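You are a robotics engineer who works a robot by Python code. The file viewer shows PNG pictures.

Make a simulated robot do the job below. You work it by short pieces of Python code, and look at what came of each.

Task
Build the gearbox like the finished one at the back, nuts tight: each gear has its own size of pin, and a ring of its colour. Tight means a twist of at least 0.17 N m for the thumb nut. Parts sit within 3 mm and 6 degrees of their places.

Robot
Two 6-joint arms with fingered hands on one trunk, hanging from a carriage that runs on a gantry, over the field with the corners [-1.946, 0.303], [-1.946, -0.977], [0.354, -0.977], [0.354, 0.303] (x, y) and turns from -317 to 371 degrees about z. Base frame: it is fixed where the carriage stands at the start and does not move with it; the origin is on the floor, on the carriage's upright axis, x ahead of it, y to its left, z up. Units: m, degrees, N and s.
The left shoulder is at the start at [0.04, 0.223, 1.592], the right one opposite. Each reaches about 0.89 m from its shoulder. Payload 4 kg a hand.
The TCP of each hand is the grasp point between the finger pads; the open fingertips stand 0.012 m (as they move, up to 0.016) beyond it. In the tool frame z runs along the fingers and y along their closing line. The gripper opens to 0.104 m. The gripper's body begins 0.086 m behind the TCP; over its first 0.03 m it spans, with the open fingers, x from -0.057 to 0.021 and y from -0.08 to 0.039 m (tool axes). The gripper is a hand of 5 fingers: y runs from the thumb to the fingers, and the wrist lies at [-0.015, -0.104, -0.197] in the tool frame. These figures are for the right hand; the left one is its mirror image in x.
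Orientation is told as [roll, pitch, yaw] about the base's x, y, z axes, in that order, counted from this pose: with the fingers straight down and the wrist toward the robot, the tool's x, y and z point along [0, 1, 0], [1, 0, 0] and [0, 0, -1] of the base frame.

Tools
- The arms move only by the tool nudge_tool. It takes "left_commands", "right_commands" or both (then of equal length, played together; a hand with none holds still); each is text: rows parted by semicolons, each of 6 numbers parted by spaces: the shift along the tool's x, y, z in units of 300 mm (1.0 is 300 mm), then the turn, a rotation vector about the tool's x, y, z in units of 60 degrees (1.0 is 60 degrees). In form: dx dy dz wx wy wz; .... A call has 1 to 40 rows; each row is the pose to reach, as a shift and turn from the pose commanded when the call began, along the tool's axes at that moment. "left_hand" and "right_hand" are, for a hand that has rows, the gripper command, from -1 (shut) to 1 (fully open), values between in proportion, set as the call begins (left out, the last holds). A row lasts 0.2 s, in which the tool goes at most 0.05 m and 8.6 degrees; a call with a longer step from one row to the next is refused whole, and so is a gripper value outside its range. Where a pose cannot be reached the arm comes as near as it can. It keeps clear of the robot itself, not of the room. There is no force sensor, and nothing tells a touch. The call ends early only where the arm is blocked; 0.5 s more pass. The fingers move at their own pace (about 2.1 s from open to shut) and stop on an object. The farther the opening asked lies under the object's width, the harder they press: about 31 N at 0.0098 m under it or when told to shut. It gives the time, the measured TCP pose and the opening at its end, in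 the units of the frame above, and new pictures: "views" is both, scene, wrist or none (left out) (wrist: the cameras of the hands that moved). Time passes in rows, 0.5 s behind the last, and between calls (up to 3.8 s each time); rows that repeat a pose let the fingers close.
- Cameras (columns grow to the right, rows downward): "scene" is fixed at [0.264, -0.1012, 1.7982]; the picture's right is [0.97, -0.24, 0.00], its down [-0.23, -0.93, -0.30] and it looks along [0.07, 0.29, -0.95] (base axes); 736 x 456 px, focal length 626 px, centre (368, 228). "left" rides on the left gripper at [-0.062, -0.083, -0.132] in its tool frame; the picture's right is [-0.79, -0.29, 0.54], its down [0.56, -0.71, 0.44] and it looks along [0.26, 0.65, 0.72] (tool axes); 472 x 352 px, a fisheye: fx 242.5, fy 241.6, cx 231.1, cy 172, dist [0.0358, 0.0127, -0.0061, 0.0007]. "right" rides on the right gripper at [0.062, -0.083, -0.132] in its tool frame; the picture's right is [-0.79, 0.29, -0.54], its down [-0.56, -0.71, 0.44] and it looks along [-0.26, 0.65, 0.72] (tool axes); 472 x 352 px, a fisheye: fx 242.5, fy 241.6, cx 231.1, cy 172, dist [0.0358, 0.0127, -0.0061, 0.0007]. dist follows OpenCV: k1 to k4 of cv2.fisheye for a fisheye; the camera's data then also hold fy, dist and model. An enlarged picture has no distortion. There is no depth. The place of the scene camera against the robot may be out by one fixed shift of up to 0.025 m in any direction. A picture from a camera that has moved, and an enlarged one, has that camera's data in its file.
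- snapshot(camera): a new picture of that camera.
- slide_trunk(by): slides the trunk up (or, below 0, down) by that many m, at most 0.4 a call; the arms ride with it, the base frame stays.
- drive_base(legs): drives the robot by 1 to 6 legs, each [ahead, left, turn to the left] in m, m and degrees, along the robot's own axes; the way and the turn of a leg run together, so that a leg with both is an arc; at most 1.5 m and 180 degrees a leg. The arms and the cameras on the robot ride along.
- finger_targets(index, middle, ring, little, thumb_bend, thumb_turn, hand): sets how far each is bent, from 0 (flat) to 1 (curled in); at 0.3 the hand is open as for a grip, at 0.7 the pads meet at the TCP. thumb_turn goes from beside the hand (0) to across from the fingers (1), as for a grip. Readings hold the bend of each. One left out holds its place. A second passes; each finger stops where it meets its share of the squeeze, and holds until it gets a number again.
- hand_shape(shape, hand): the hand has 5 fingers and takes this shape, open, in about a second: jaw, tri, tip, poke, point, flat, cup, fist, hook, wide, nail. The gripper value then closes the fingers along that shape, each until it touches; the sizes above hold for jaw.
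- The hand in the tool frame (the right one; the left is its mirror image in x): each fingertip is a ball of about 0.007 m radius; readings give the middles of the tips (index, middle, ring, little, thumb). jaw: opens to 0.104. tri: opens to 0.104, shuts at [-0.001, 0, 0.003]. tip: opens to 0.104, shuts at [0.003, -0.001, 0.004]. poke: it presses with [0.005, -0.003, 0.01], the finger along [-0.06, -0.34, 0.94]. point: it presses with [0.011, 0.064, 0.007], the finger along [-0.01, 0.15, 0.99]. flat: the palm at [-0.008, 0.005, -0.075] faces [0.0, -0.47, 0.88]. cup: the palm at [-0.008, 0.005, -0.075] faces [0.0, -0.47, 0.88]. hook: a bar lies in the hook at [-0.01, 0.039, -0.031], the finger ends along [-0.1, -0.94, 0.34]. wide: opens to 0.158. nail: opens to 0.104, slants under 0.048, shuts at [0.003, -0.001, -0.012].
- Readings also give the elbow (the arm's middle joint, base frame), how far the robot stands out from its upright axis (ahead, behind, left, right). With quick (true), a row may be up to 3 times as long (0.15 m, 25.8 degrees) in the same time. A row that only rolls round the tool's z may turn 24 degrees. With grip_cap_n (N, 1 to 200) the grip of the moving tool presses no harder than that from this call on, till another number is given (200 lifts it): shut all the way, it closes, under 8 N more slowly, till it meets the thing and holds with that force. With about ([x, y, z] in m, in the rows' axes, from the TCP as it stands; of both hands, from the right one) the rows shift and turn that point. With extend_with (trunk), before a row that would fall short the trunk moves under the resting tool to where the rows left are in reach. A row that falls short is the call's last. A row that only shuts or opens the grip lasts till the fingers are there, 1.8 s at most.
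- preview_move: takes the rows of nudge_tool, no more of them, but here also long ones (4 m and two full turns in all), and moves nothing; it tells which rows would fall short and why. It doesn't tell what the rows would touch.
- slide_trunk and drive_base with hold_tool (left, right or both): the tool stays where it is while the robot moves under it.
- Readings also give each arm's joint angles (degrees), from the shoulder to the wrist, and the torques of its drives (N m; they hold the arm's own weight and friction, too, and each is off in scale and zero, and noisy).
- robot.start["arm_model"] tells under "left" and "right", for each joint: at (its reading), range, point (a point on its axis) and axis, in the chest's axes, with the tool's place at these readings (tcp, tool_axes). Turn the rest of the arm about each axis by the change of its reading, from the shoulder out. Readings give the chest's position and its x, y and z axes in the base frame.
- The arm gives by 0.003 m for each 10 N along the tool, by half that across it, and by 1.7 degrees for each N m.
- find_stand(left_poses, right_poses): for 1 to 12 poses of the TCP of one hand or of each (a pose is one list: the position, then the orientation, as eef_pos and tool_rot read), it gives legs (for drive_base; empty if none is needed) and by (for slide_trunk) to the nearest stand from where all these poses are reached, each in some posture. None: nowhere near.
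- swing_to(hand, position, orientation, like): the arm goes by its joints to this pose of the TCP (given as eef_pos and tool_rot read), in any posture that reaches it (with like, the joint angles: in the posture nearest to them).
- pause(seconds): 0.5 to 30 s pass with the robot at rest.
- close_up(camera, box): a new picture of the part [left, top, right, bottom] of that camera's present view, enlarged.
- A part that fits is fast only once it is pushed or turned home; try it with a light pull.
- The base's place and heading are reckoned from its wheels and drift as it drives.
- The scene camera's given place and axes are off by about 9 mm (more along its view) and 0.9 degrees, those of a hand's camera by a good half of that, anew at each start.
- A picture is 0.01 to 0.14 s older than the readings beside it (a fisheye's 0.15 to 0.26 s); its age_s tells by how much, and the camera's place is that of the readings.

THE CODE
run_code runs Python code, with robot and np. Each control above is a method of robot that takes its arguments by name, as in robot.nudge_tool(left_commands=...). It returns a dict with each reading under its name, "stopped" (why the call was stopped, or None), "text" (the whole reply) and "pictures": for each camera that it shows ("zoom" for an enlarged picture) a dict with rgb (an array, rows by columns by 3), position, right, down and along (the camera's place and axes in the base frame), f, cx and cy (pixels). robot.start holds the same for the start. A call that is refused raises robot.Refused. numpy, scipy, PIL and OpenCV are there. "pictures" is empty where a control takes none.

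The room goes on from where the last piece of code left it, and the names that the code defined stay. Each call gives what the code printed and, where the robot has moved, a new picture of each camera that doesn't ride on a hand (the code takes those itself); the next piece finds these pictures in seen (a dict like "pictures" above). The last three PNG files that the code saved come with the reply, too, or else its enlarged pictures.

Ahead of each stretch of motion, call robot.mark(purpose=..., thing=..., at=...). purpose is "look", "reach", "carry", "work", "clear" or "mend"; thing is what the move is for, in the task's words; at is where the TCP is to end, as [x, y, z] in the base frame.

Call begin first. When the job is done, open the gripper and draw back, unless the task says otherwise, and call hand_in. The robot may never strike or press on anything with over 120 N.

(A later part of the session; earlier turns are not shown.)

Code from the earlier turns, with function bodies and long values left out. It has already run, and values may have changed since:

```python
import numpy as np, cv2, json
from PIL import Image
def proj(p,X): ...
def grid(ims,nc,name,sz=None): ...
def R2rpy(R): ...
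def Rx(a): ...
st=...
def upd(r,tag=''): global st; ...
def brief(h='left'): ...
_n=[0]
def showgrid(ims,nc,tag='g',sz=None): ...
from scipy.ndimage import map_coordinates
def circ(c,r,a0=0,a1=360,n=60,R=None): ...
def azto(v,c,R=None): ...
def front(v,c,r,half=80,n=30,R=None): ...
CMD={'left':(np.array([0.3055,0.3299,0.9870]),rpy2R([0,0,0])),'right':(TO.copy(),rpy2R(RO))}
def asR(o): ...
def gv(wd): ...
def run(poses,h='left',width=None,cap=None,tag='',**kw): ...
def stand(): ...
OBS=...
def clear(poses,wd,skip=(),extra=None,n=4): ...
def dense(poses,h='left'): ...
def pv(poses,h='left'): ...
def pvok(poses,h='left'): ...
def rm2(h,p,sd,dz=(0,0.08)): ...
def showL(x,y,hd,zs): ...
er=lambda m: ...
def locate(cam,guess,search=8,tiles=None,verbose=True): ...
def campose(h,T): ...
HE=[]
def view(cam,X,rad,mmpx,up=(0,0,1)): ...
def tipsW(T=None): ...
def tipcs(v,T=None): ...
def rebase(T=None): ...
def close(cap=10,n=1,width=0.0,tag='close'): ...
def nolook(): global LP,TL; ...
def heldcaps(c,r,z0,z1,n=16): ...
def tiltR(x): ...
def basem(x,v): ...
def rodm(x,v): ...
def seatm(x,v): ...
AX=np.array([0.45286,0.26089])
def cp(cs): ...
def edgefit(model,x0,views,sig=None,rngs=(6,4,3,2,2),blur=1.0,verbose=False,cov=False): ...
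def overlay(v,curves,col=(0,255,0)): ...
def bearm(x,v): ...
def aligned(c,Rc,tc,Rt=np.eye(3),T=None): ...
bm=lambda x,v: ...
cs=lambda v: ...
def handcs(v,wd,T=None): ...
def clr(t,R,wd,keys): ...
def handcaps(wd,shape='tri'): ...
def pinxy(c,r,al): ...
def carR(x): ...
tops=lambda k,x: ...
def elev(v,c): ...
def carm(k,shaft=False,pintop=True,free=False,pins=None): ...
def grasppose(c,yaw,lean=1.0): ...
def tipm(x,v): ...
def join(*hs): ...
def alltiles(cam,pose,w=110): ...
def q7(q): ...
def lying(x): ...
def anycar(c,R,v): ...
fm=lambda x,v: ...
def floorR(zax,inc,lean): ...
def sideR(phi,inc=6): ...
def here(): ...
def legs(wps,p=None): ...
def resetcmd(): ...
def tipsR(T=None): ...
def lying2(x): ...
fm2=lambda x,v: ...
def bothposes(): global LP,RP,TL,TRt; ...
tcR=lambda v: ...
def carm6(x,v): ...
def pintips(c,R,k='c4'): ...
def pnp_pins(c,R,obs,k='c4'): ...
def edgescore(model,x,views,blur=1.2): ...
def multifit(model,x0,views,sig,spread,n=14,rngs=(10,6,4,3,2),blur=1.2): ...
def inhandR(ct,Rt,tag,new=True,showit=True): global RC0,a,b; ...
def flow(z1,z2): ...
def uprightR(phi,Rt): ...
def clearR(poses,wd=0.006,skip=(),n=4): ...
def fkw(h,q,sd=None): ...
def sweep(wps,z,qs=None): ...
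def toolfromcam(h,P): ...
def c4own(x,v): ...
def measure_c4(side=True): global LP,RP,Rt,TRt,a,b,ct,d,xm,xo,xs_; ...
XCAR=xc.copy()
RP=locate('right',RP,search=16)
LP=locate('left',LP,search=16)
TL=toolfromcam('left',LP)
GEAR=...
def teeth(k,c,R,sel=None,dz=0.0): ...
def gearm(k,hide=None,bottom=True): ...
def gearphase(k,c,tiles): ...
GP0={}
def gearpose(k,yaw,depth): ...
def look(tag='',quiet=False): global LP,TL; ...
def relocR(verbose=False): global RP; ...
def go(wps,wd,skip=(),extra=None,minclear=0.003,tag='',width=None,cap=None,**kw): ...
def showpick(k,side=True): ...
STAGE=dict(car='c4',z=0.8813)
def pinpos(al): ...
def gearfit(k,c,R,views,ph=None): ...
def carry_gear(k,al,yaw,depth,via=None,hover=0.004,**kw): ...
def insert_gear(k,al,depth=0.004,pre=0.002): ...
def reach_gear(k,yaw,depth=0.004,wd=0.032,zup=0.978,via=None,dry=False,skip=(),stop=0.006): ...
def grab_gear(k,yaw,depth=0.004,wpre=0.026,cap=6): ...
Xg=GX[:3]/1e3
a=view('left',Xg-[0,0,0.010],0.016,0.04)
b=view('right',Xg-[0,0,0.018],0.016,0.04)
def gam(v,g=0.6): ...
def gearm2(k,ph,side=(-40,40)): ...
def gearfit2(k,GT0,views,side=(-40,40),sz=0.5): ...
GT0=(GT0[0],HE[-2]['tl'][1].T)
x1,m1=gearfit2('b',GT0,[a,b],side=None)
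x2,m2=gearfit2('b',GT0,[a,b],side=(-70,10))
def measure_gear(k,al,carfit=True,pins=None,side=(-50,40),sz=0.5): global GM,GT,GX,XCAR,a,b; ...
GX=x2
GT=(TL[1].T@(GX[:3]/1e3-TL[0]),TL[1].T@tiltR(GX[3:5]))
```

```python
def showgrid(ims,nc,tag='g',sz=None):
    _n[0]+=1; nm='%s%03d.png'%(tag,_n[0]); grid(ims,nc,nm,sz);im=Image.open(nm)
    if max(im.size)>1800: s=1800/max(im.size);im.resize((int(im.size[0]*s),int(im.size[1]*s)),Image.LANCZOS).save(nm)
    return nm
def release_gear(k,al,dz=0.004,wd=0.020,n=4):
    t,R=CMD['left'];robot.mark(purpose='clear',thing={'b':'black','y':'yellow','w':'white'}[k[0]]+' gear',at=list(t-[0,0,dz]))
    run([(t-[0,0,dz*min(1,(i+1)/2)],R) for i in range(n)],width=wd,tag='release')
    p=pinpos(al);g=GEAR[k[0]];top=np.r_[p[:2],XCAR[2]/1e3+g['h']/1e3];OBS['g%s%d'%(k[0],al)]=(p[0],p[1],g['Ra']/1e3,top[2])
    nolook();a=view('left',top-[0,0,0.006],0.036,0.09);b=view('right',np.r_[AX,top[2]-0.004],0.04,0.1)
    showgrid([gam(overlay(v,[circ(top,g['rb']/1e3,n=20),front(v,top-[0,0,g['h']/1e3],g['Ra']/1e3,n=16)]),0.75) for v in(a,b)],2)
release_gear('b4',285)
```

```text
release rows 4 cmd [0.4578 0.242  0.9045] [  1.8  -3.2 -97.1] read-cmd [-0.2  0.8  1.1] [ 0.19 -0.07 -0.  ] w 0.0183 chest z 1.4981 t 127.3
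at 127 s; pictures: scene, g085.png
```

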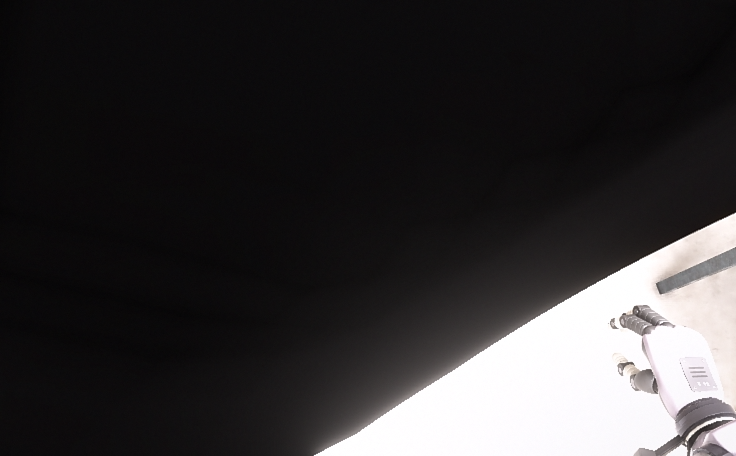

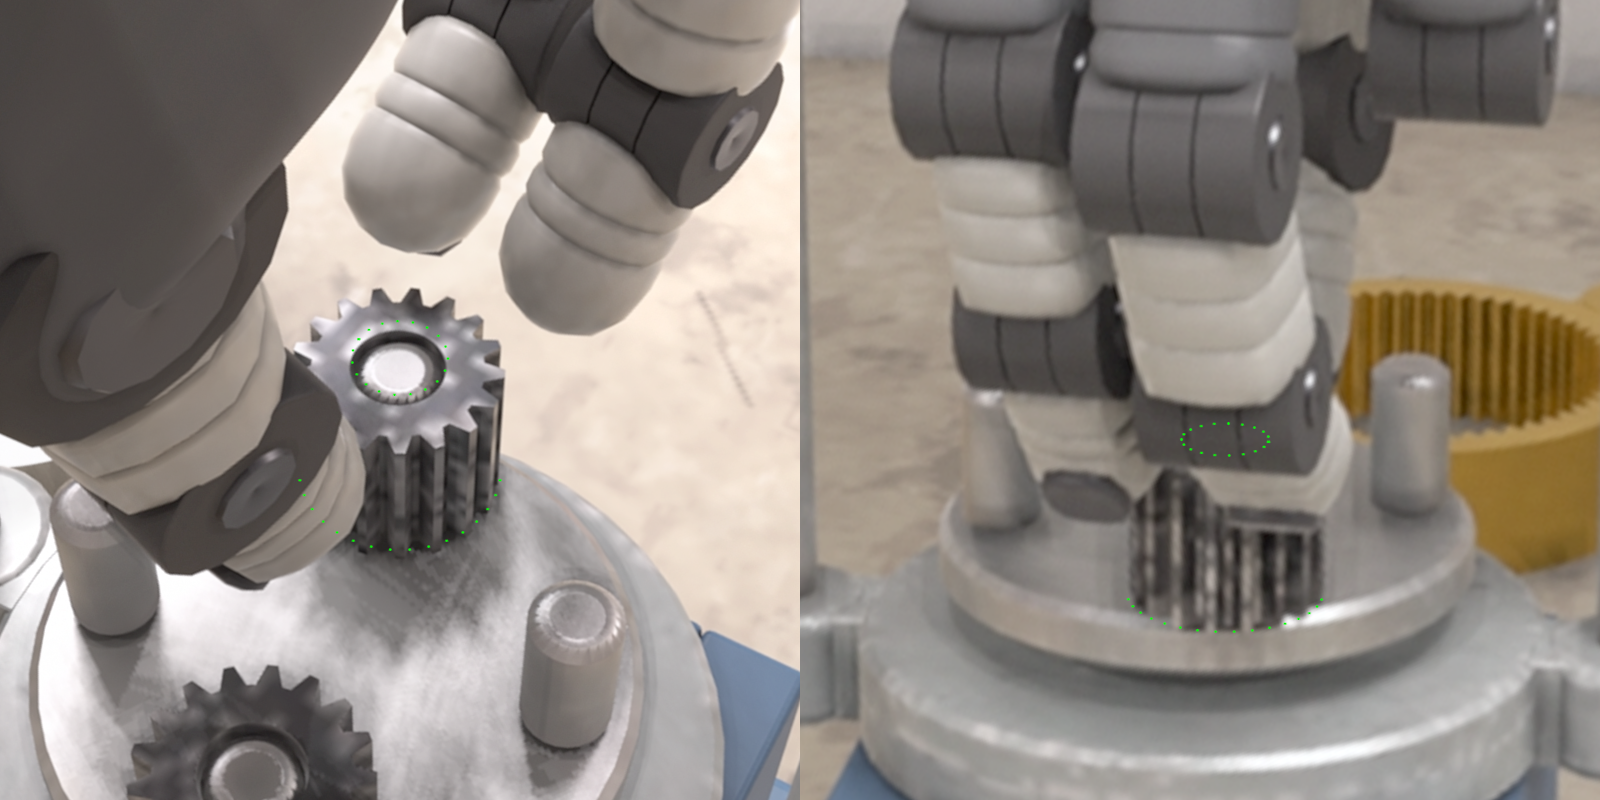

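```python
for y in(-60,-75,-85): reach_gear('b3',y,dry=True,skip=('gb285',))
for yaw in(-110,-105,-100,-95,-90,-80):
    p=pinpos(195);t,R=grasppose(p+[0,0,0.016-0.004-0.008],yaw,-2.0);print(yaw,[round(clr(t,R,w,[k])*1e3,1) for k in('rodL','rodR','g105','gb285') for w in(0.01,0.02)])
```

```text
ik: err 0.0001 margin 16.0 maxstep 10.9 min|j6| 45 end [-44.  18. 103.  63. -45. -87.]
clear: g105 4.1(thumb), rodL 7.1(thumb), rodR 9.6(little), w3 11.6(thumb), carrier 15.5(thumb), bearing 21.5(thumb)
15 every row is in reach
ik: err 0.0001 margin 15.7 maxstep 11.1 min|j6| 57 end [-40.  19. 102.  62. -57. -97.]
clear: g105 4.0(thumb), rodL 7.0(thumb), w3 8.8(thumb), rodR 9.6(little), carrier 15.4(thumb), bearing 21.4(thumb)
15 every row is in reach
ik: err 0.0001 margin 15.3 maxstep 11.0 min|j6| 65 end [ -37.   19.  101.   60.  -65. -103.]
clear: g105 4.0(thumb), rodL 6.9(thumb), w3 8.4(thumb), rodR 9.6(little), carrier 15.4(thumb), bearing 21.4(thumb)
15 every row is in reach
-110 [np.float64(9.5), np.float64(11.9), np.float64(14.9), np.float64(14.9), np.float64(0.2), np.float64(-3.1), np.float64(4.4), np.float64(6.5)]
-105 [np.float64(10.8), np.float64(13.4), np.float64(12.9), np.float64(12.9), np.float64(0.7), np.float64(-2.5), np.float64(3.2), np.float64(4.9)]
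-100 [np.float64(12.0), np.float64(15.0), np.float64(11.3), np.float64(11.3), np.float64(1.3), np.float64(-1.7), np.float64(2.1), np.float64(3.3)]
-95 [np.float64(13.2), np.float64(16.5), np.float64(10.0), np.float64(10.0), np.float64(2.0), np.float64(-0.6), np.float64(1.1), np.float64(1.7)]
-90 [np.float64(14.4), np.float64(16.8), np.float64(9.2), np.float64(9.2), np.float64(2.9), np.float64(0.7), np.float64(0.2), np.float64(0.3)]
-80 [np.float64(12.5), np.float64(13.9), np.float64(7.4), np.float64(7.4), np.float64(4.9), np.float64(3.5), np.float64(-1.1), np.float64(-2.1)]
at 127 s; pictures: scene
```

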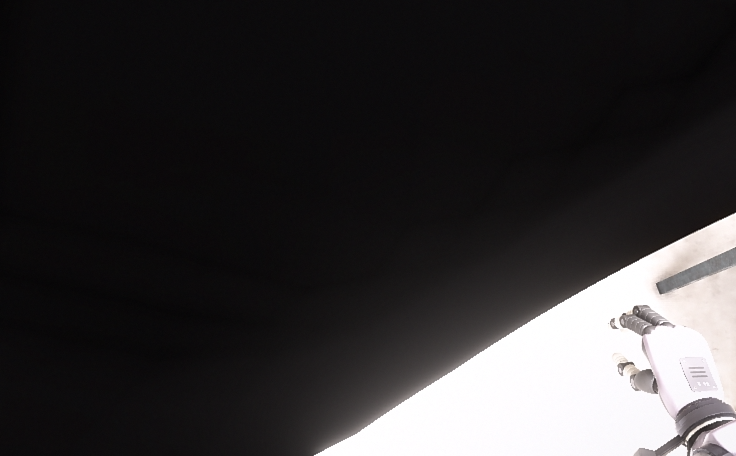

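```python
reach_gear('b3',-65,skip=('gb285',),wd=0.030)
look('b3 pre');showpick('b3')
```

```text
ik: err 0.0001 margin 16.0 maxstep 11.0 min|j6| 49 end [-43.  19. 102.  63. -49. -90.]
clear: g105 4.6(thumb), rodL 7.6(thumb), rodR 9.6(little), w3 11.2(thumb)
reach b3 rows 15 cmd [0.141  0.1458 0.8223] [  0.  -2. -65.] read-cmd [ 3.2 -0.2  0.8] [ 0.22 -0.01  0.  ] w 0.0279 chest z 1.4981 t 130.7
loc left 9 tiles 115 pts med 0.079 d [ 1.03 -0.86 -1.07] [ 0.038  0.004 -0.131] sd [0.08 0.09 0.04]
  tool(vis)-cmd [ 2.64 -1.23 -0.51] [ 0.2  -0.02 -0.19] vis-read [-0.6 -1.  -1.4]
no side view
at 131 s; pictures: scene, g086.png
```

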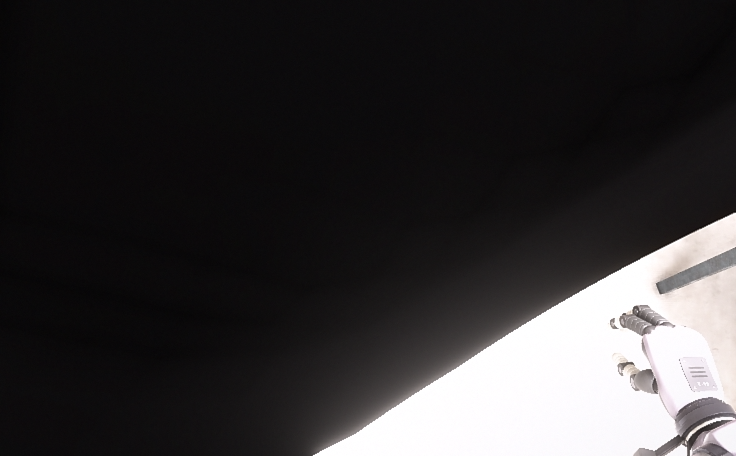

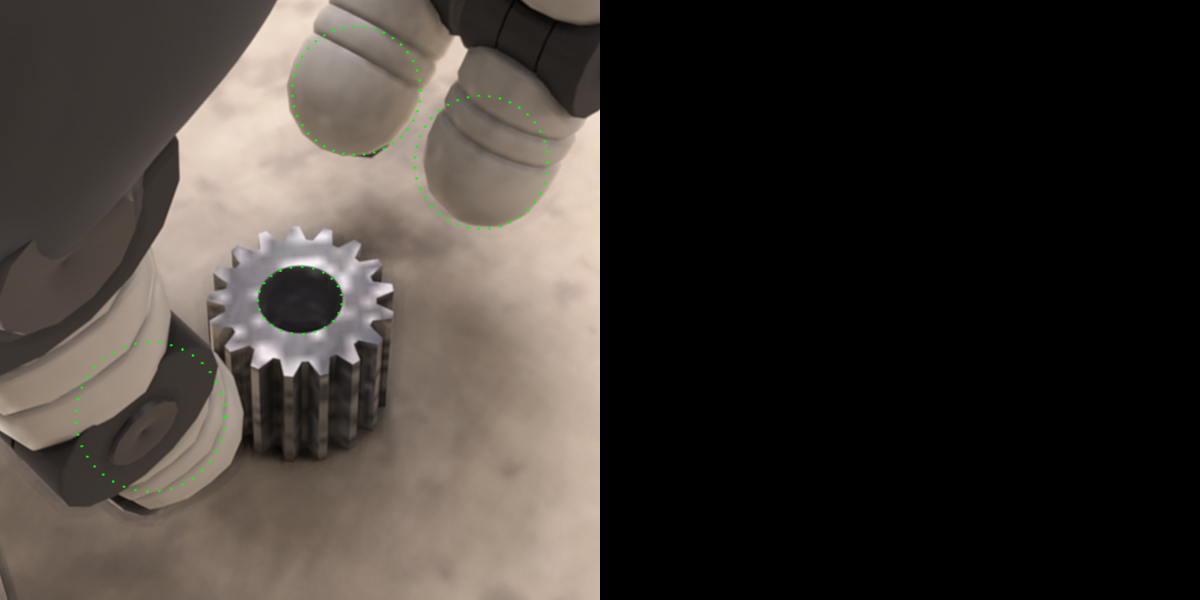

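```python
def held_gear(k):
    global GT,GX,GM,a
    look(k+' held');c=GP0[k][:3]/1e3;a=view('left',c-[0,0,0.005],0.022,0.06)
    GX,GM=gearfit2(k[0],(TL[1].T@(c-TL[0]),TL[1].T),[a],side=None,sz=0.1)
    GT=(TL[1].T@(GX[:3]/1e3-TL[0]),TL[1].T@tiltR(GX[3:5]));print('gear top in tool',(GT[0]*1e3).round(1),'tilt',GX[3:5].round(1))
    showgrid([gam(overlay(a,GM(GX,a)),0.75)],1)
grab_gear('b3',-65,wpre=0.024)
held_gear('b3')
assert 0.005<st['left_gripper_width']<0.013 and GT[0][2]<0.0008
carry_gear('b3',195,-92,0.004)
measure_gear('b3',195,pins=[0,2])
```

```text
down rows 1 cmd [0.141  0.1458 0.8163] [  0.  -2. -65.] read-cmd [0.8 1.2 3.1] [-0.31  0.19  0.39] w 0.0243 chest z 1.4981 t 131.4
close rows 4 cmd [0.141  0.1458 0.8163] [  0.  -2. -65.] read-cmd [0.6 1.8 1.9] [-0.27  0.1   0.39] w 0.0101 chest z 1.4981 t 133.5
  tips [-0.0063, 0.0119, 0.0043] [0.0102, 0.0102, 0.0037] [0.0007, -0.0133, 0.003]
loc left 9 tiles 110 pts med 0.074 d [ 0.19 -1.06  0.69] [-0.032  0.049  0.041] sd [0.08 0.09 0.04]
  tool(vis)-cmd [ 0.6  -0.32  1.68] [-0.27  0.16  0.34] vis-read [ 0.  -2.1 -0.3]
multifit score 8.00 [142.25 145.21]
multifit score 5.85 [142.32 145.15 816.35  -0.     2.49  16.59]
gear top in tool [0.5 0.5 1.6] tilt [-0.   2.5]
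Traceback (most recent call last):
  File "code111", line 9, in <module>
    assert 0.005<st['left_gripper_width']<0.013 and GT[0][2]<0.0008
           ^^^^^^^^^^^^^^^^^^^^^^^^^^^^^^^^^^^^^^^^^^^^^^^^^^^^^^^^
AssertionError
at 133 s; pictures: scene, g087.png
```

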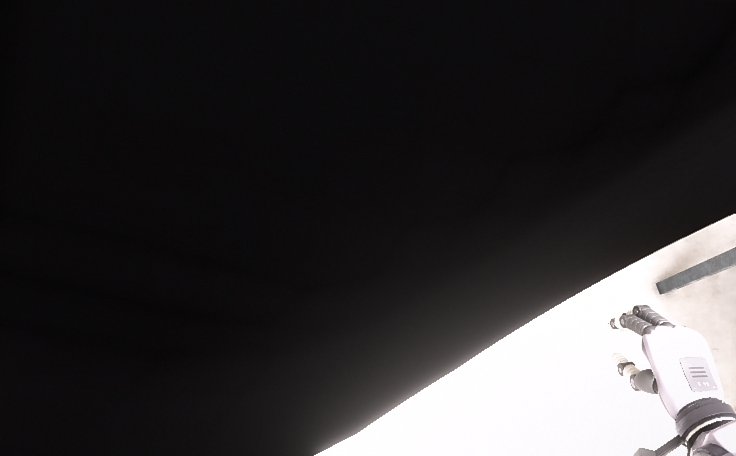

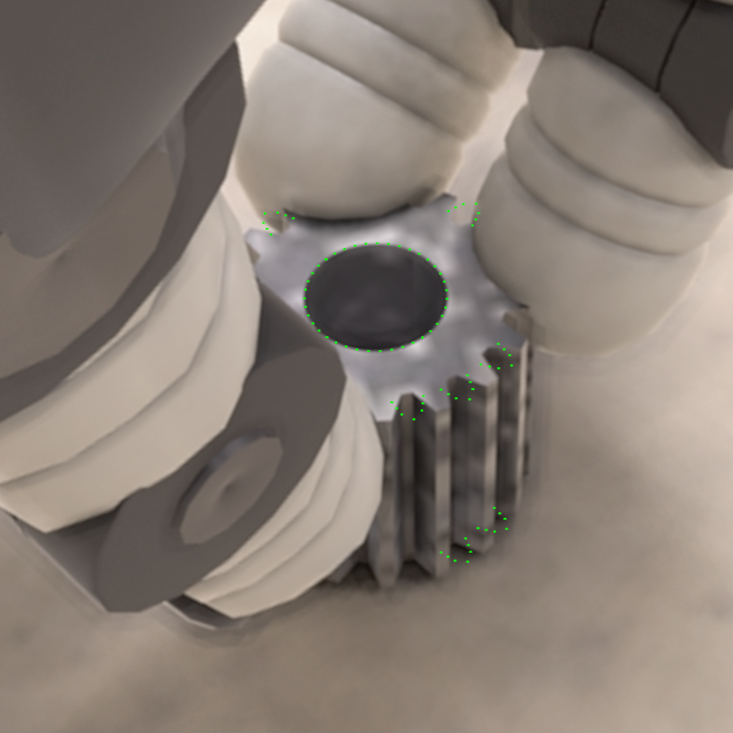

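```python
held_gear('b3')
r=robot.snapshot(camera='left');print([k for k in r.keys()]);print(r.get('left_fingertips'),r.get('left_gripper_width'))
print(tipsW()[[0,1,4]]*1e3-GX[:3])
```

```text
loc left 9 tiles 110 pts med 0.076 d [ 0.12 -1.03  0.7 ] [-0.039  0.027  0.031] sd [0.08 0.09 0.04]
  tool(vis)-cmd [ 0.58 -0.33  1.72] [-0.28  0.14  0.33] vis-read [-0.  -2.1 -0.2]
multifit score 8.00 [142.25 145.18]
multifit score 5.90 [142.35 145.14 816.33   1.41   1.53  16.63]
gear top in tool [0.6 0.5 1.7] tilt [1.4 1.5]
['stopped', 'text', 'taken', 'pictures']
None None
[[ -1.325  -13.2862  -2.1739]
 [ 12.8548  -4.6712  -1.7103]
 [ -5.7892  12.5151  -1.8675]]
at 133 s; pictures: g088.png
```

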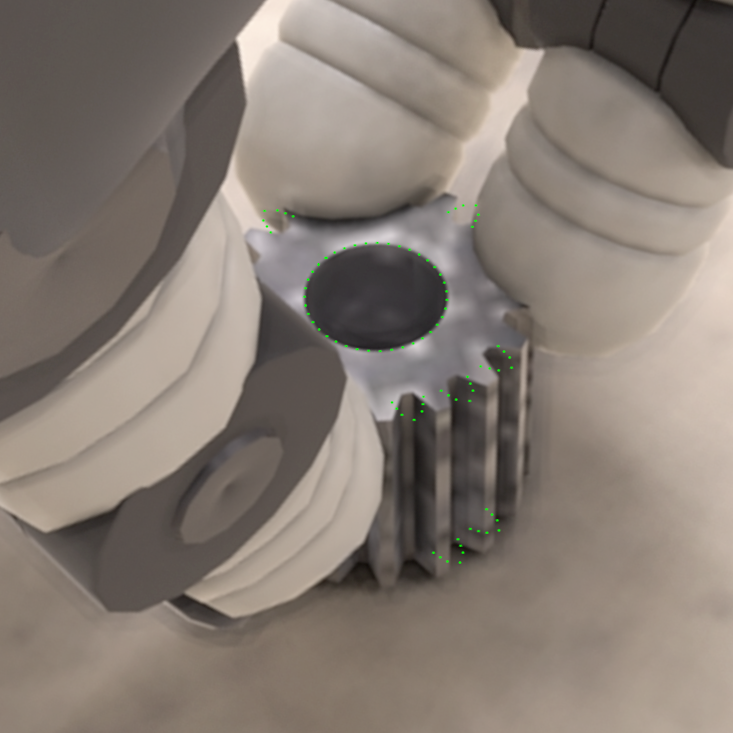

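```python
def toothphase(k,c,R,v):
    g=GEAR[k];N=g['N'];az=azto(v,c);an=np.r_[np.arange(5,70,0.5),np.arange(135,155,0.5),np.arange(210,228,0.5)]+az
    im=v['rgb'].astype(float)
    def smp(r):
        P=c+np.stack([r*np.cos(np.radians(an)),r*np.sin(np.radians(an)),0*an],1)/1e3@R.T;uv=proj(v,P)-0.5
        return np.stack([map_coordinates(im[...,i],[uv[:,1],uv[:,0]],order=1,mode='nearest') for i in range(3)],1)
    ref=smp(g['Rf']-0.35);d=sum(np.linalg.norm(smp(g['Rf']+u)-ref,axis=1) for u in(0.5,0.8,1.1));d=np.minimum(d,np.percentile(d,70));d=d-d.mean()
    return (np.degrees(np.angle((-d*np.exp(1j*np.radians(an)*N)).sum()))/N)%(360/N)
def gearfit2(k,GT0,views,side=(-40,40),sz=0.5):
    g=GEAR[k];c=TL[0]+TL[1]@GT0[0];R=TL[1]@GT0[1];tv=np.degrees([-R[1,2],R[0,2]])
    mb=lambda x,v:[(circ(np.r_[x/1e3,c[2]],g['rb']/1e3,n=40,R=R),1)]
    x=multifit(mb,c[:2]*1e3,views[:1],[2.5,2.5],[0.8,0.8],n=12,rngs=(14,8,4,2));x=np.r_[x,c[2]*1e3]
    ph=toothphase(k,x/1e3,tiltR(tv),views[0]);m=gearm2(k,ph,side)
    x=multifit(m,np.r_[x,tv,ph],views if side else views[:1],[1.5,1.5,sz,4,4,2],[0.03,0.03,0.03,1.5,1.5,0.4],n=10,rngs=(8,5,3,2))
    return x,m
held_gear('b3')
carry_gear('b3',195,-92,0.002)
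measure_gear('b3',195,pins=[0,2])
```

```text
loc left 9 tiles 110 pts med 0.072 d [ 0.11 -0.97  0.69] [-0.062  0.021  0.031] sd [0.08 0.09 0.04]
  tool(vis)-cmd [ 0.57 -0.32  1.74] [-0.3   0.14  0.32] vis-read [-0.  -2.1 -0.2]
multifit score 8.00 [142.26 145.19]
multifit score 6.25 [142.27 145.17 816.42   0.64   3.     6.29]
gear top in tool [0.5 0.5 1.6] tilt [0.6 3. ]
ik: err 0.0000 margin 18.4 maxstep 8.6 min|j6| 50 end [  10.   26.   74.   64.  -93. -100.]
clear: rodL 8.3(held), gb285 11.8(held), g105 12.8(thumb), rodR 13.4(little)
carry b3 rows 16 cmd [0.4332 0.2552 0.9193] [  0.  -2. -92.] read-cmd [-3.1  2.6  1.3] [-0.11 -0.3   0.31] w 0.0092 chest z 1.4981 t 136.9
loc left 11 tiles 505 pts med 0.083 d [-1.01  0.59  2.96] [-0.142  0.034  0.045] sd [0.02 0.03 0.02]
  tool(vis)-cmd [-2.47  1.66  3.61] [-0.24 -0.2   0.34] vis-read [ 0.6 -0.9  2.3]
  side cam moved [-0.  -0.1  0. ]
multifit score 6.93 [431.24 256.52]
multifit score 7.08 [431.36 256.31 921.06   3.39   3.57   0.57]
fit [453.53 260.88 881.75   1.23   0.44  14.38] sd [0.01 0.01 0.01 0.03 0.04 0.07] rms 0.54 used [0.48, 0.78]
gear top in tool [0.6 0.5 1.9] tilt [3.4 3.6]  BORE BOTTOM - PIN TIP [-3.43  1.8   7.63]
at 137 s; pictures: scene, g089.png, g090.png
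```

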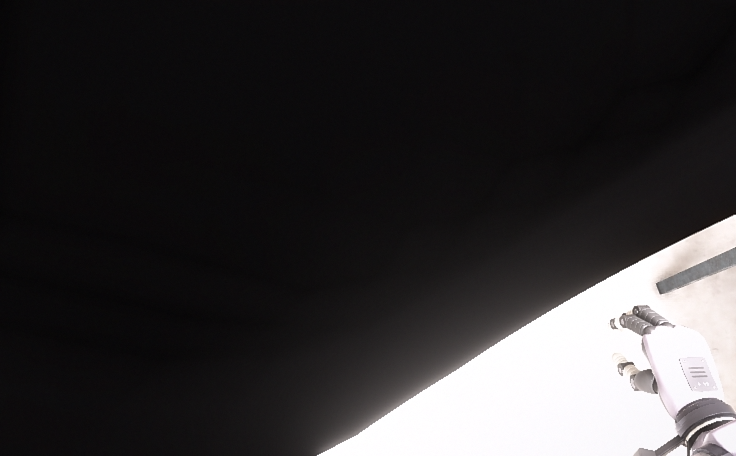

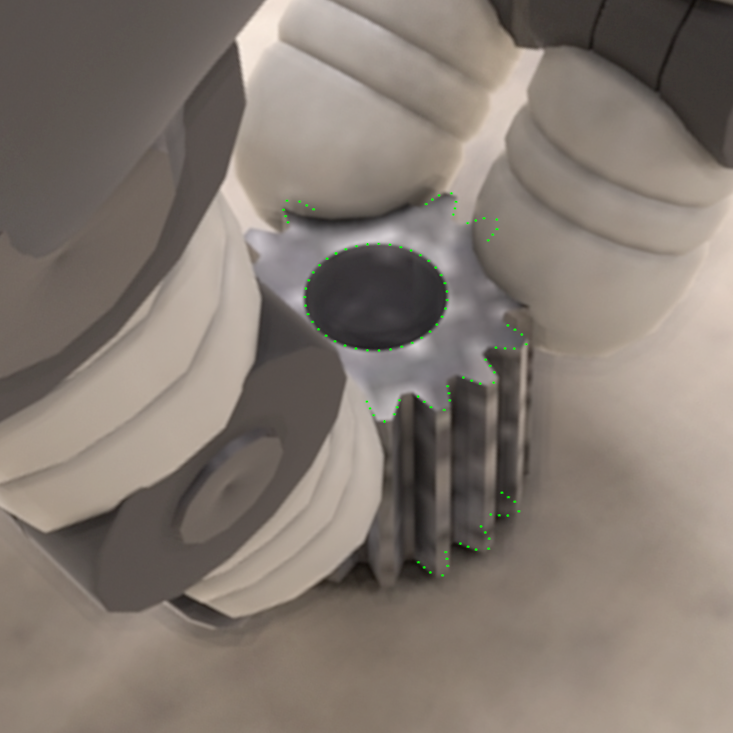

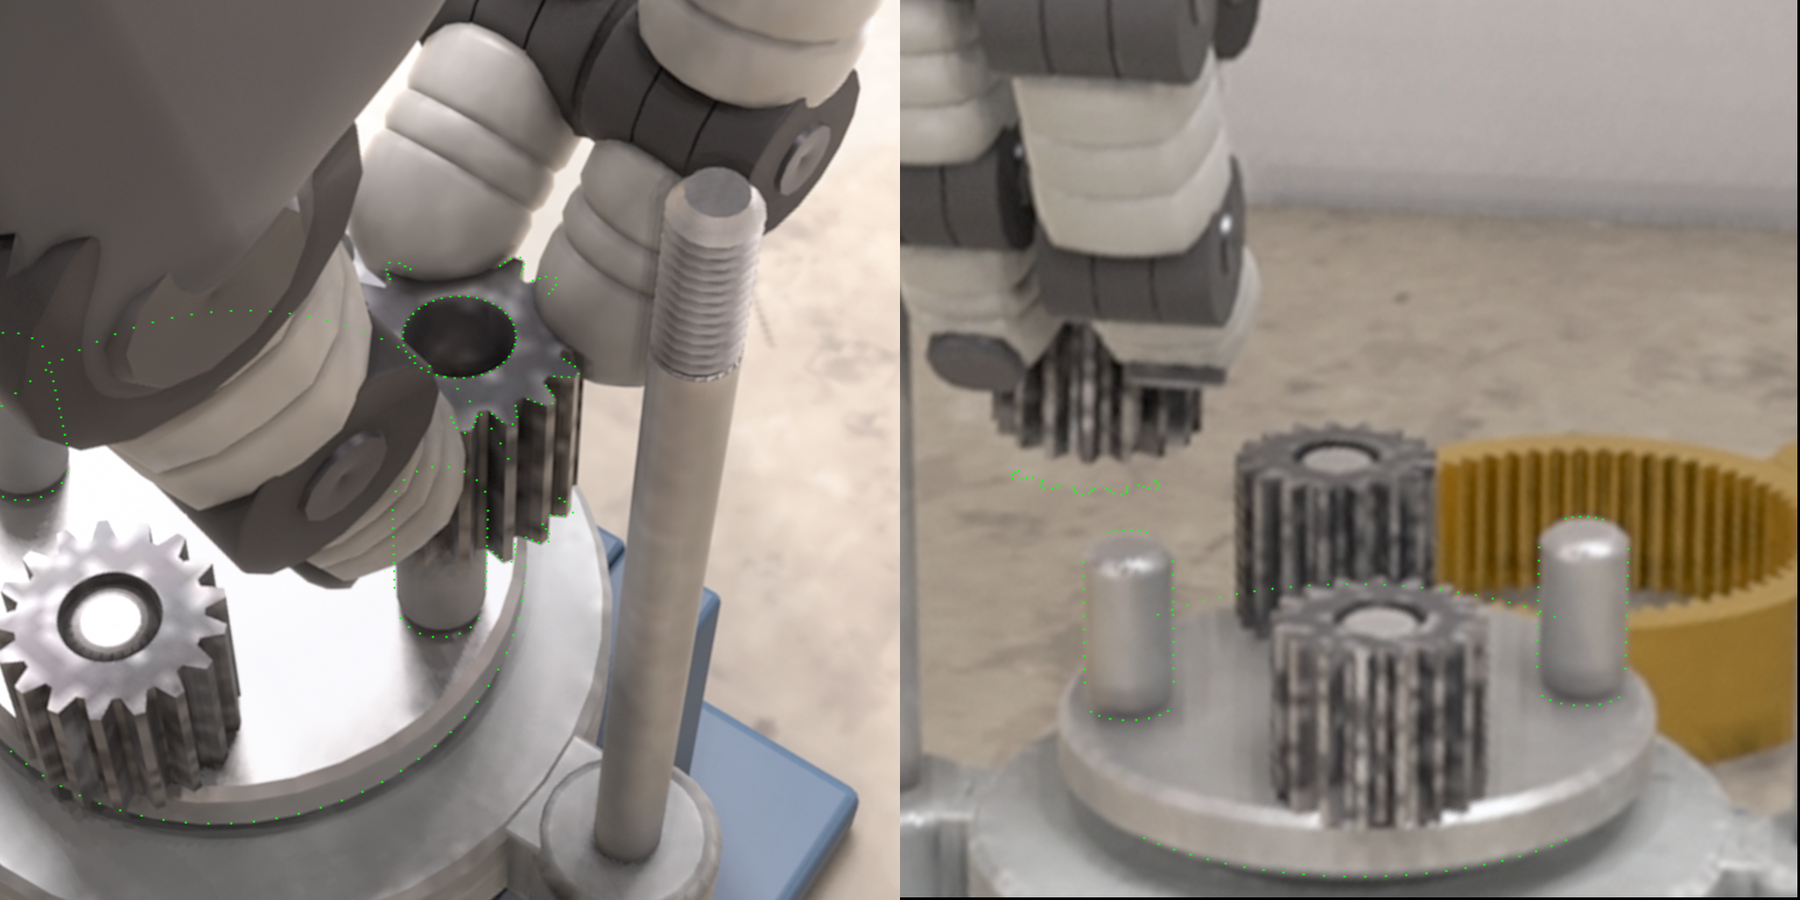

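```python
def gearfit2(k,GT0,views,side=(-40,40),sz=0.5,srange=3.5):
    g=GEAR[k];c=TL[0]+TL[1]@GT0[0];R=TL[1]@GT0[1];tv=np.degrees([-R[1,2],R[0,2]])
    mb=lambda x,v:[(circ(np.r_[x/1e3,c[2]],g['rb']/1e3,n=40,R=R),1)]
    x=multifit(mb,c[:2]*1e3,views[:1],[2.5,2.5],[0.8,0.8],n=12,rngs=(14,8,4,2));x=np.r_[x,c[2]*1e3]
    ph=toothphase(k,x/1e3,tiltR(tv),views[0]);m=gearm2(k,ph,side)
    x=multifit(m,np.r_[x,tv,ph],views[:1],[1.5,1.5,0.1,4,4,2],[0.03,0.03,0.03,1.5,1.5,0.4],n=10,rngs=(8,5,3,2))
    if side:
        d=x[:3]-views[0]['position']*1e3;d=np.r_[d/d[2],0,0,0];ss=np.arange(-srange,srange+.01,0.1);sc=[edgescore(m,x+d*s,views[1:]) for s in ss]
        j=int(np.argmax(sc));print('  side: dz %.1f score %.1f (median %.1f)'%(ss[j],sc[j],np.median(sc)))
        x=edgefit(m,x+d*ss[j],views,sig=[1,1,1,3,3,2],rngs=(4,3,2))
    return x,m
measure_gear('b3',195,pins=[0,2])
```

```text
loc left 11 tiles 502 pts med 0.075 d [-1.    0.57  2.97] [-0.138  0.035  0.045] sd [0.02 0.03 0.02]
  tool(vis)-cmd [-2.46  1.65  3.61] [-0.24 -0.2   0.34] vis-read [ 0.7 -1.   2.3]
  side cam moved [ 0. -0. -0.]
multifit score 7.13 [431.4  256.28]
multifit score 6.52 [431.46 256.13 920.85   3.94   2.91   0.7 ]
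  side: dz 2.7 score 3.5 (median 0.6)
fit [453.52 260.89 881.76   1.25   0.6   14.64] sd [0.01 0.01 0.01 0.03 0.04 0.06] rms 0.55 used [0.49, 0.78]
gear top in tool [-0.5 -1.1 -0.6] tilt [4.9 3.4]  BORE BOTTOM - PIN TIP [-4.51  3.93 10.05]
at 137 s; pictures: g091.png
```

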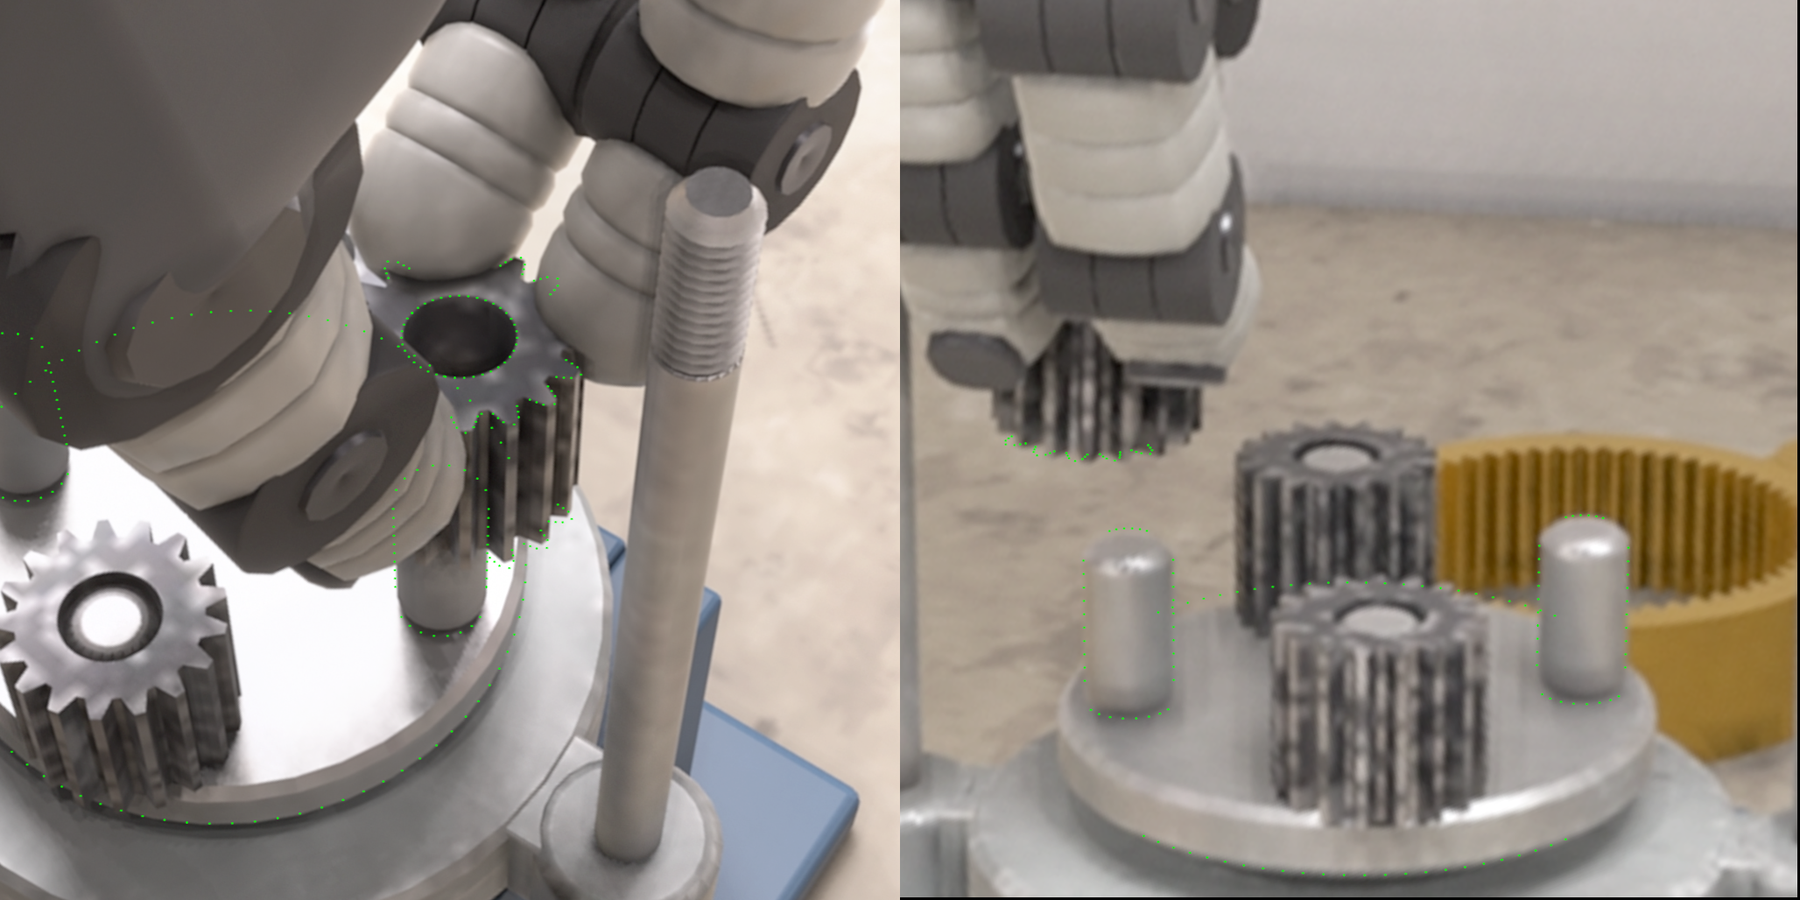

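```python
Xg=GX[:3]/1e3
a=view('left',Xg-[0,0,0.006],0.018,0.04);b=view('right',Xg-[0,0,0.010],0.018,0.04)
def gearlines(k,x,v,a0,a1):
    g=GEAR[k];c=x[:3]/1e3;R=carR(x);az=azto(v,c);out=[]
    for j in range(g['N']):
        an=360/g['N']*j;d=(an+x[5]-az+180)%360-180
        if a0<=d<=a1: out.append(c+np.array([[g['Ra']*np.cos(np.radians(an)),g['Ra']*np.sin(np.radians(an)),z] for z in np.linspace(0,-g['h'],10)])/1e3@R.T)
    return out
showgrid([gam(a['rgb']),gam(b['rgb']),gam(overlay(a,GM(GX,a)+tipcs(a)+gearlines('b',GX,a,0,95))),gam(overlay(b,GM(GX,b)+tipcs(b)+gearlines('b',GX,b,-95,95)))],2)
print(st['left_fingertips'],RP[0],LP[0])
```

```text
[[-0.006, 0.0121, 0.0041], [0.0102, 0.0102, 0.0037], [0.0267, -0.0039, -0.0648], [0.0427, -0.0077, -0.07], [0.0007, -0.0133, 0.003]] [ 0.5312 -0.2208  1.0819] [0.3717 0.3417 1.0504]
at 137 s; pictures: g092.png
```

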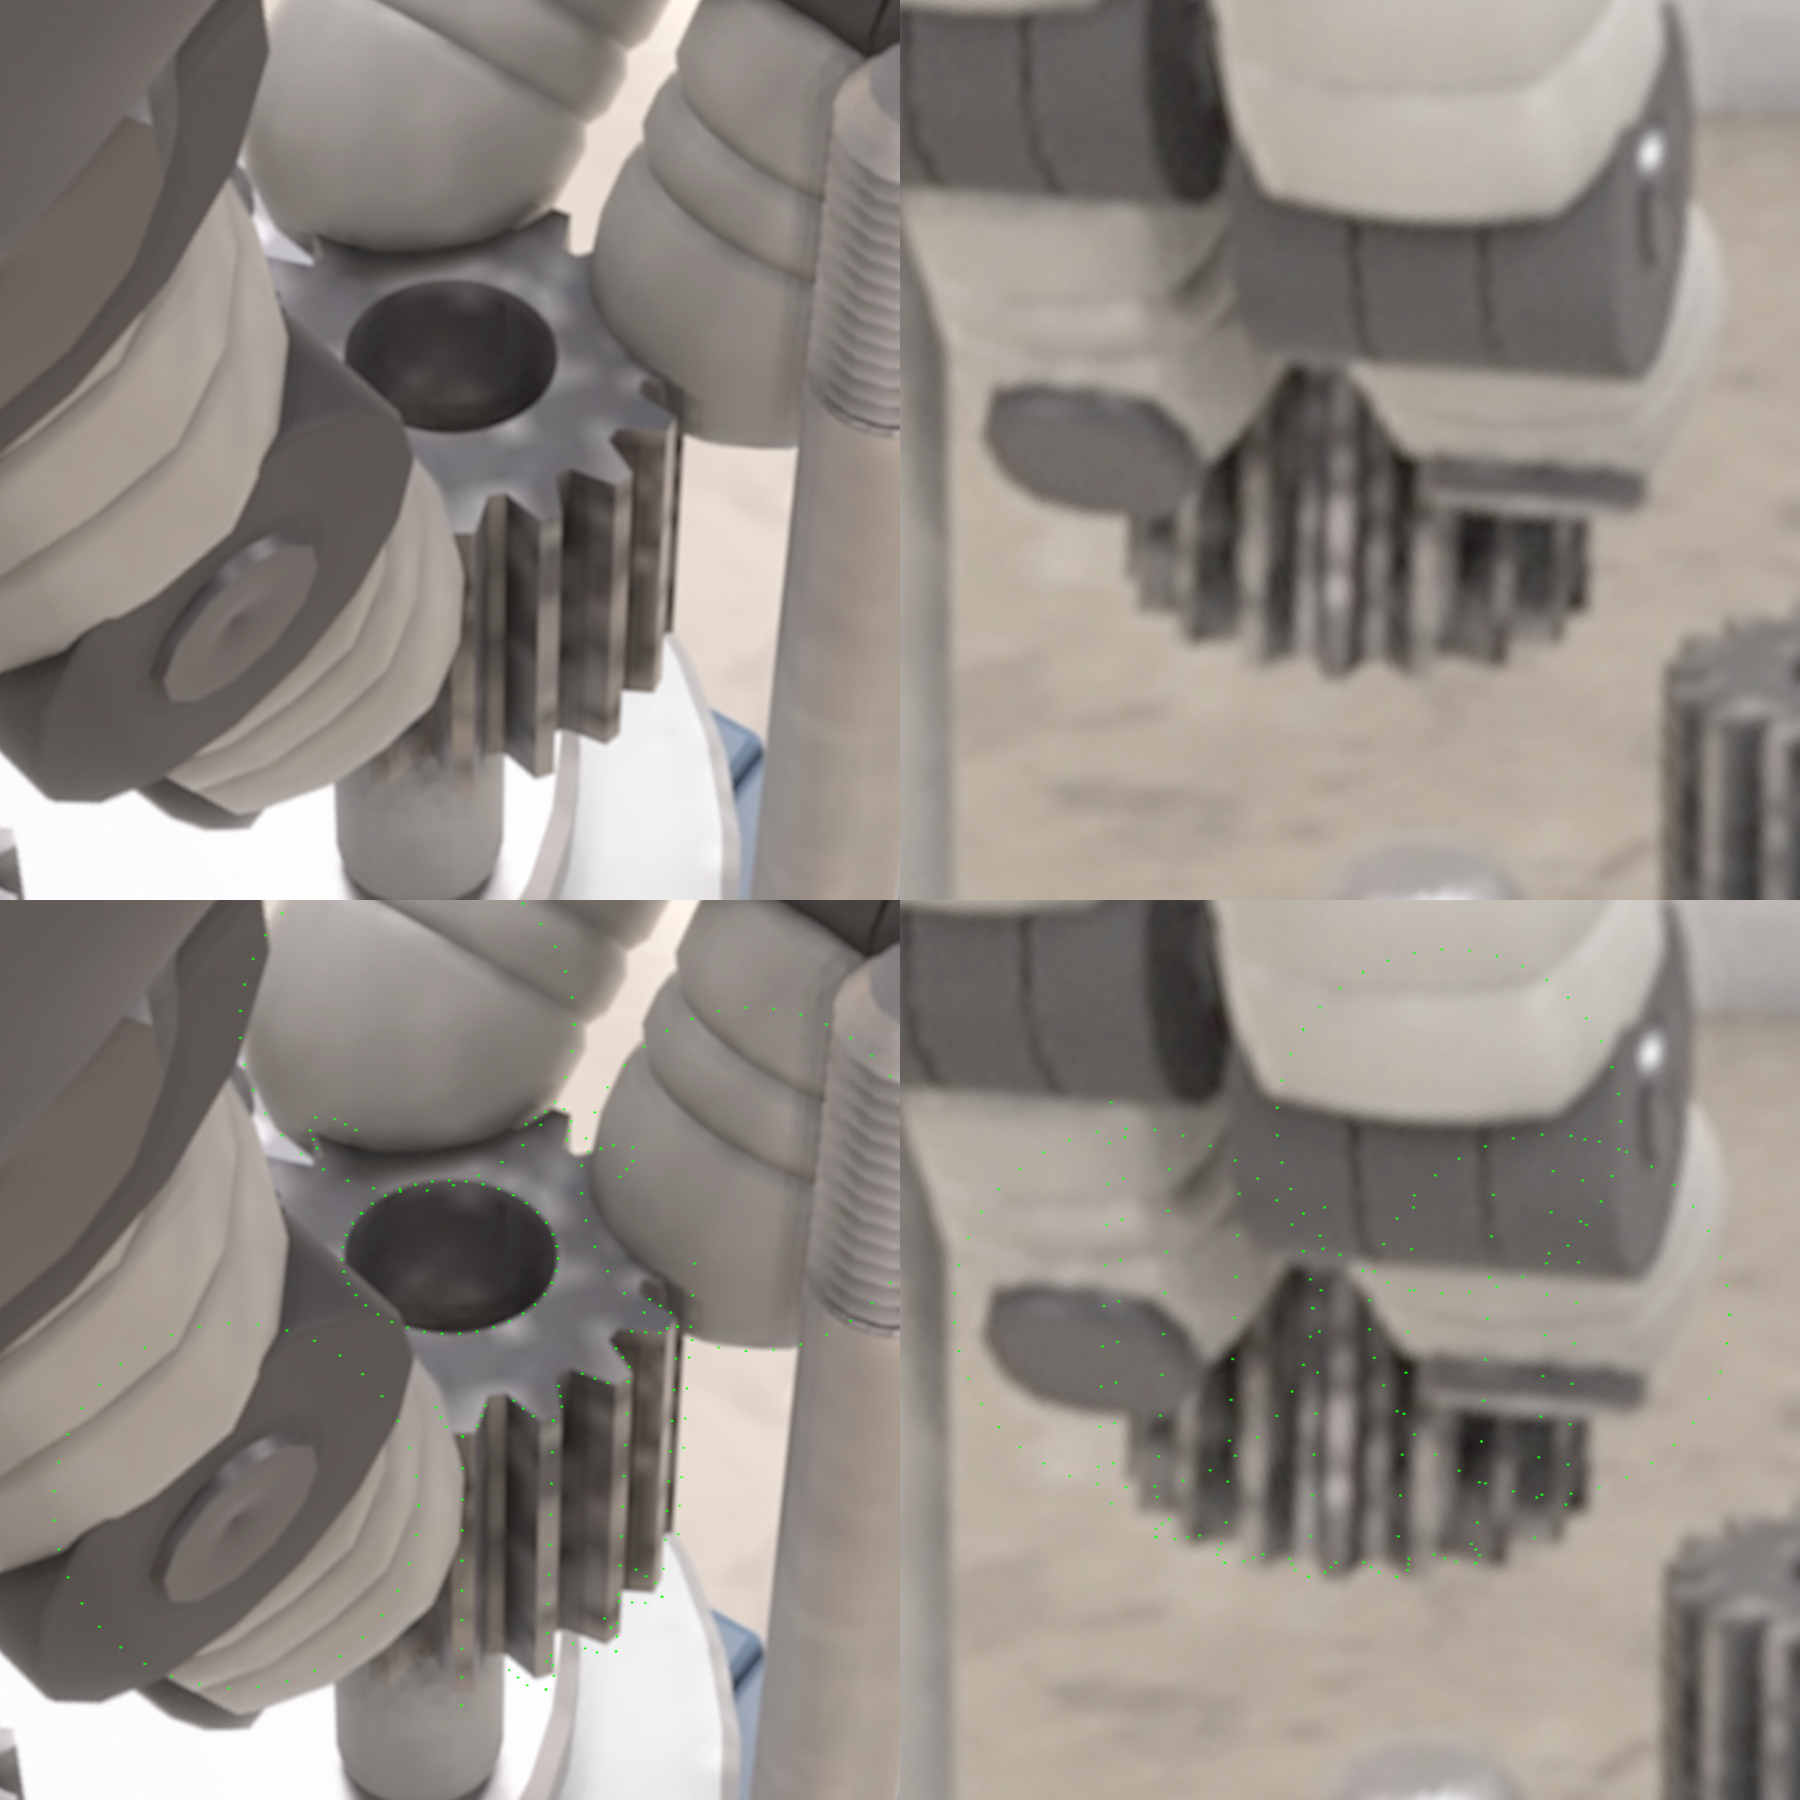

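```python
for c in('left','right'):
    r=robot.snapshot(camera=c);print(c,{k:v for k,v in r['pictures'][c].items() if k in('age_s','position')},r['taken'],r['text'][:200])
upd(robot.pause(seconds=0.5));brief()
GT=(np.array([0.6,0.5,1.8])/1e3,GT[1])
measure_gear('b3',195,pins=[0,2])
```

```text
left {'position': array([0.3707, 0.3467, 1.0486]), 'age_s': 0.19}  taken
right {'position': array([ 0.5344, -0.2162,  1.0795]), 'age_s': 0.241}  taken
left pos [0.4298 0.2578 0.9207] rot [0.5, -1.9, -91.6] w 0.0092 q [9.3, 26.9, 0.0, 75.3, 65.1, -92.7, -100.1] chest [0.0445, -0.1153, 1.4981] t 137.4
loc left 11 tiles 498 pts med 0.080 d [-1.39  0.49 -0.36] [-0.037  0.03   0.034] sd [0.02 0.03 0.02]
  tool(vis)-cmd [-2.94  1.74  0.2 ] [-0.05 -0.3   0.37] vis-read [ 0.5 -0.9 -1.2]
  side cam moved [-0.  0. -0.]
multifit score 7.31 [430.89 256.4 ]
multifit score 6.56 [430.94 256.32 917.56   4.08   2.98   0.75]
  side: dz 0.4 score 6.4 (median 2.7)
fit [453.55 260.83 881.7    1.15   0.19  15.01] sd [0.01 0.01 0.01 0.04 0.04 0.07] rms 0.51 used [0.43, 0.84]
gear top in tool [0.5 0.3 1.5] tilt [4.  2.8]  BORE BOTTOM - PIN TIP [-3.84  2.5   4.69]
at 137 s; pictures: scene, g093.png
```

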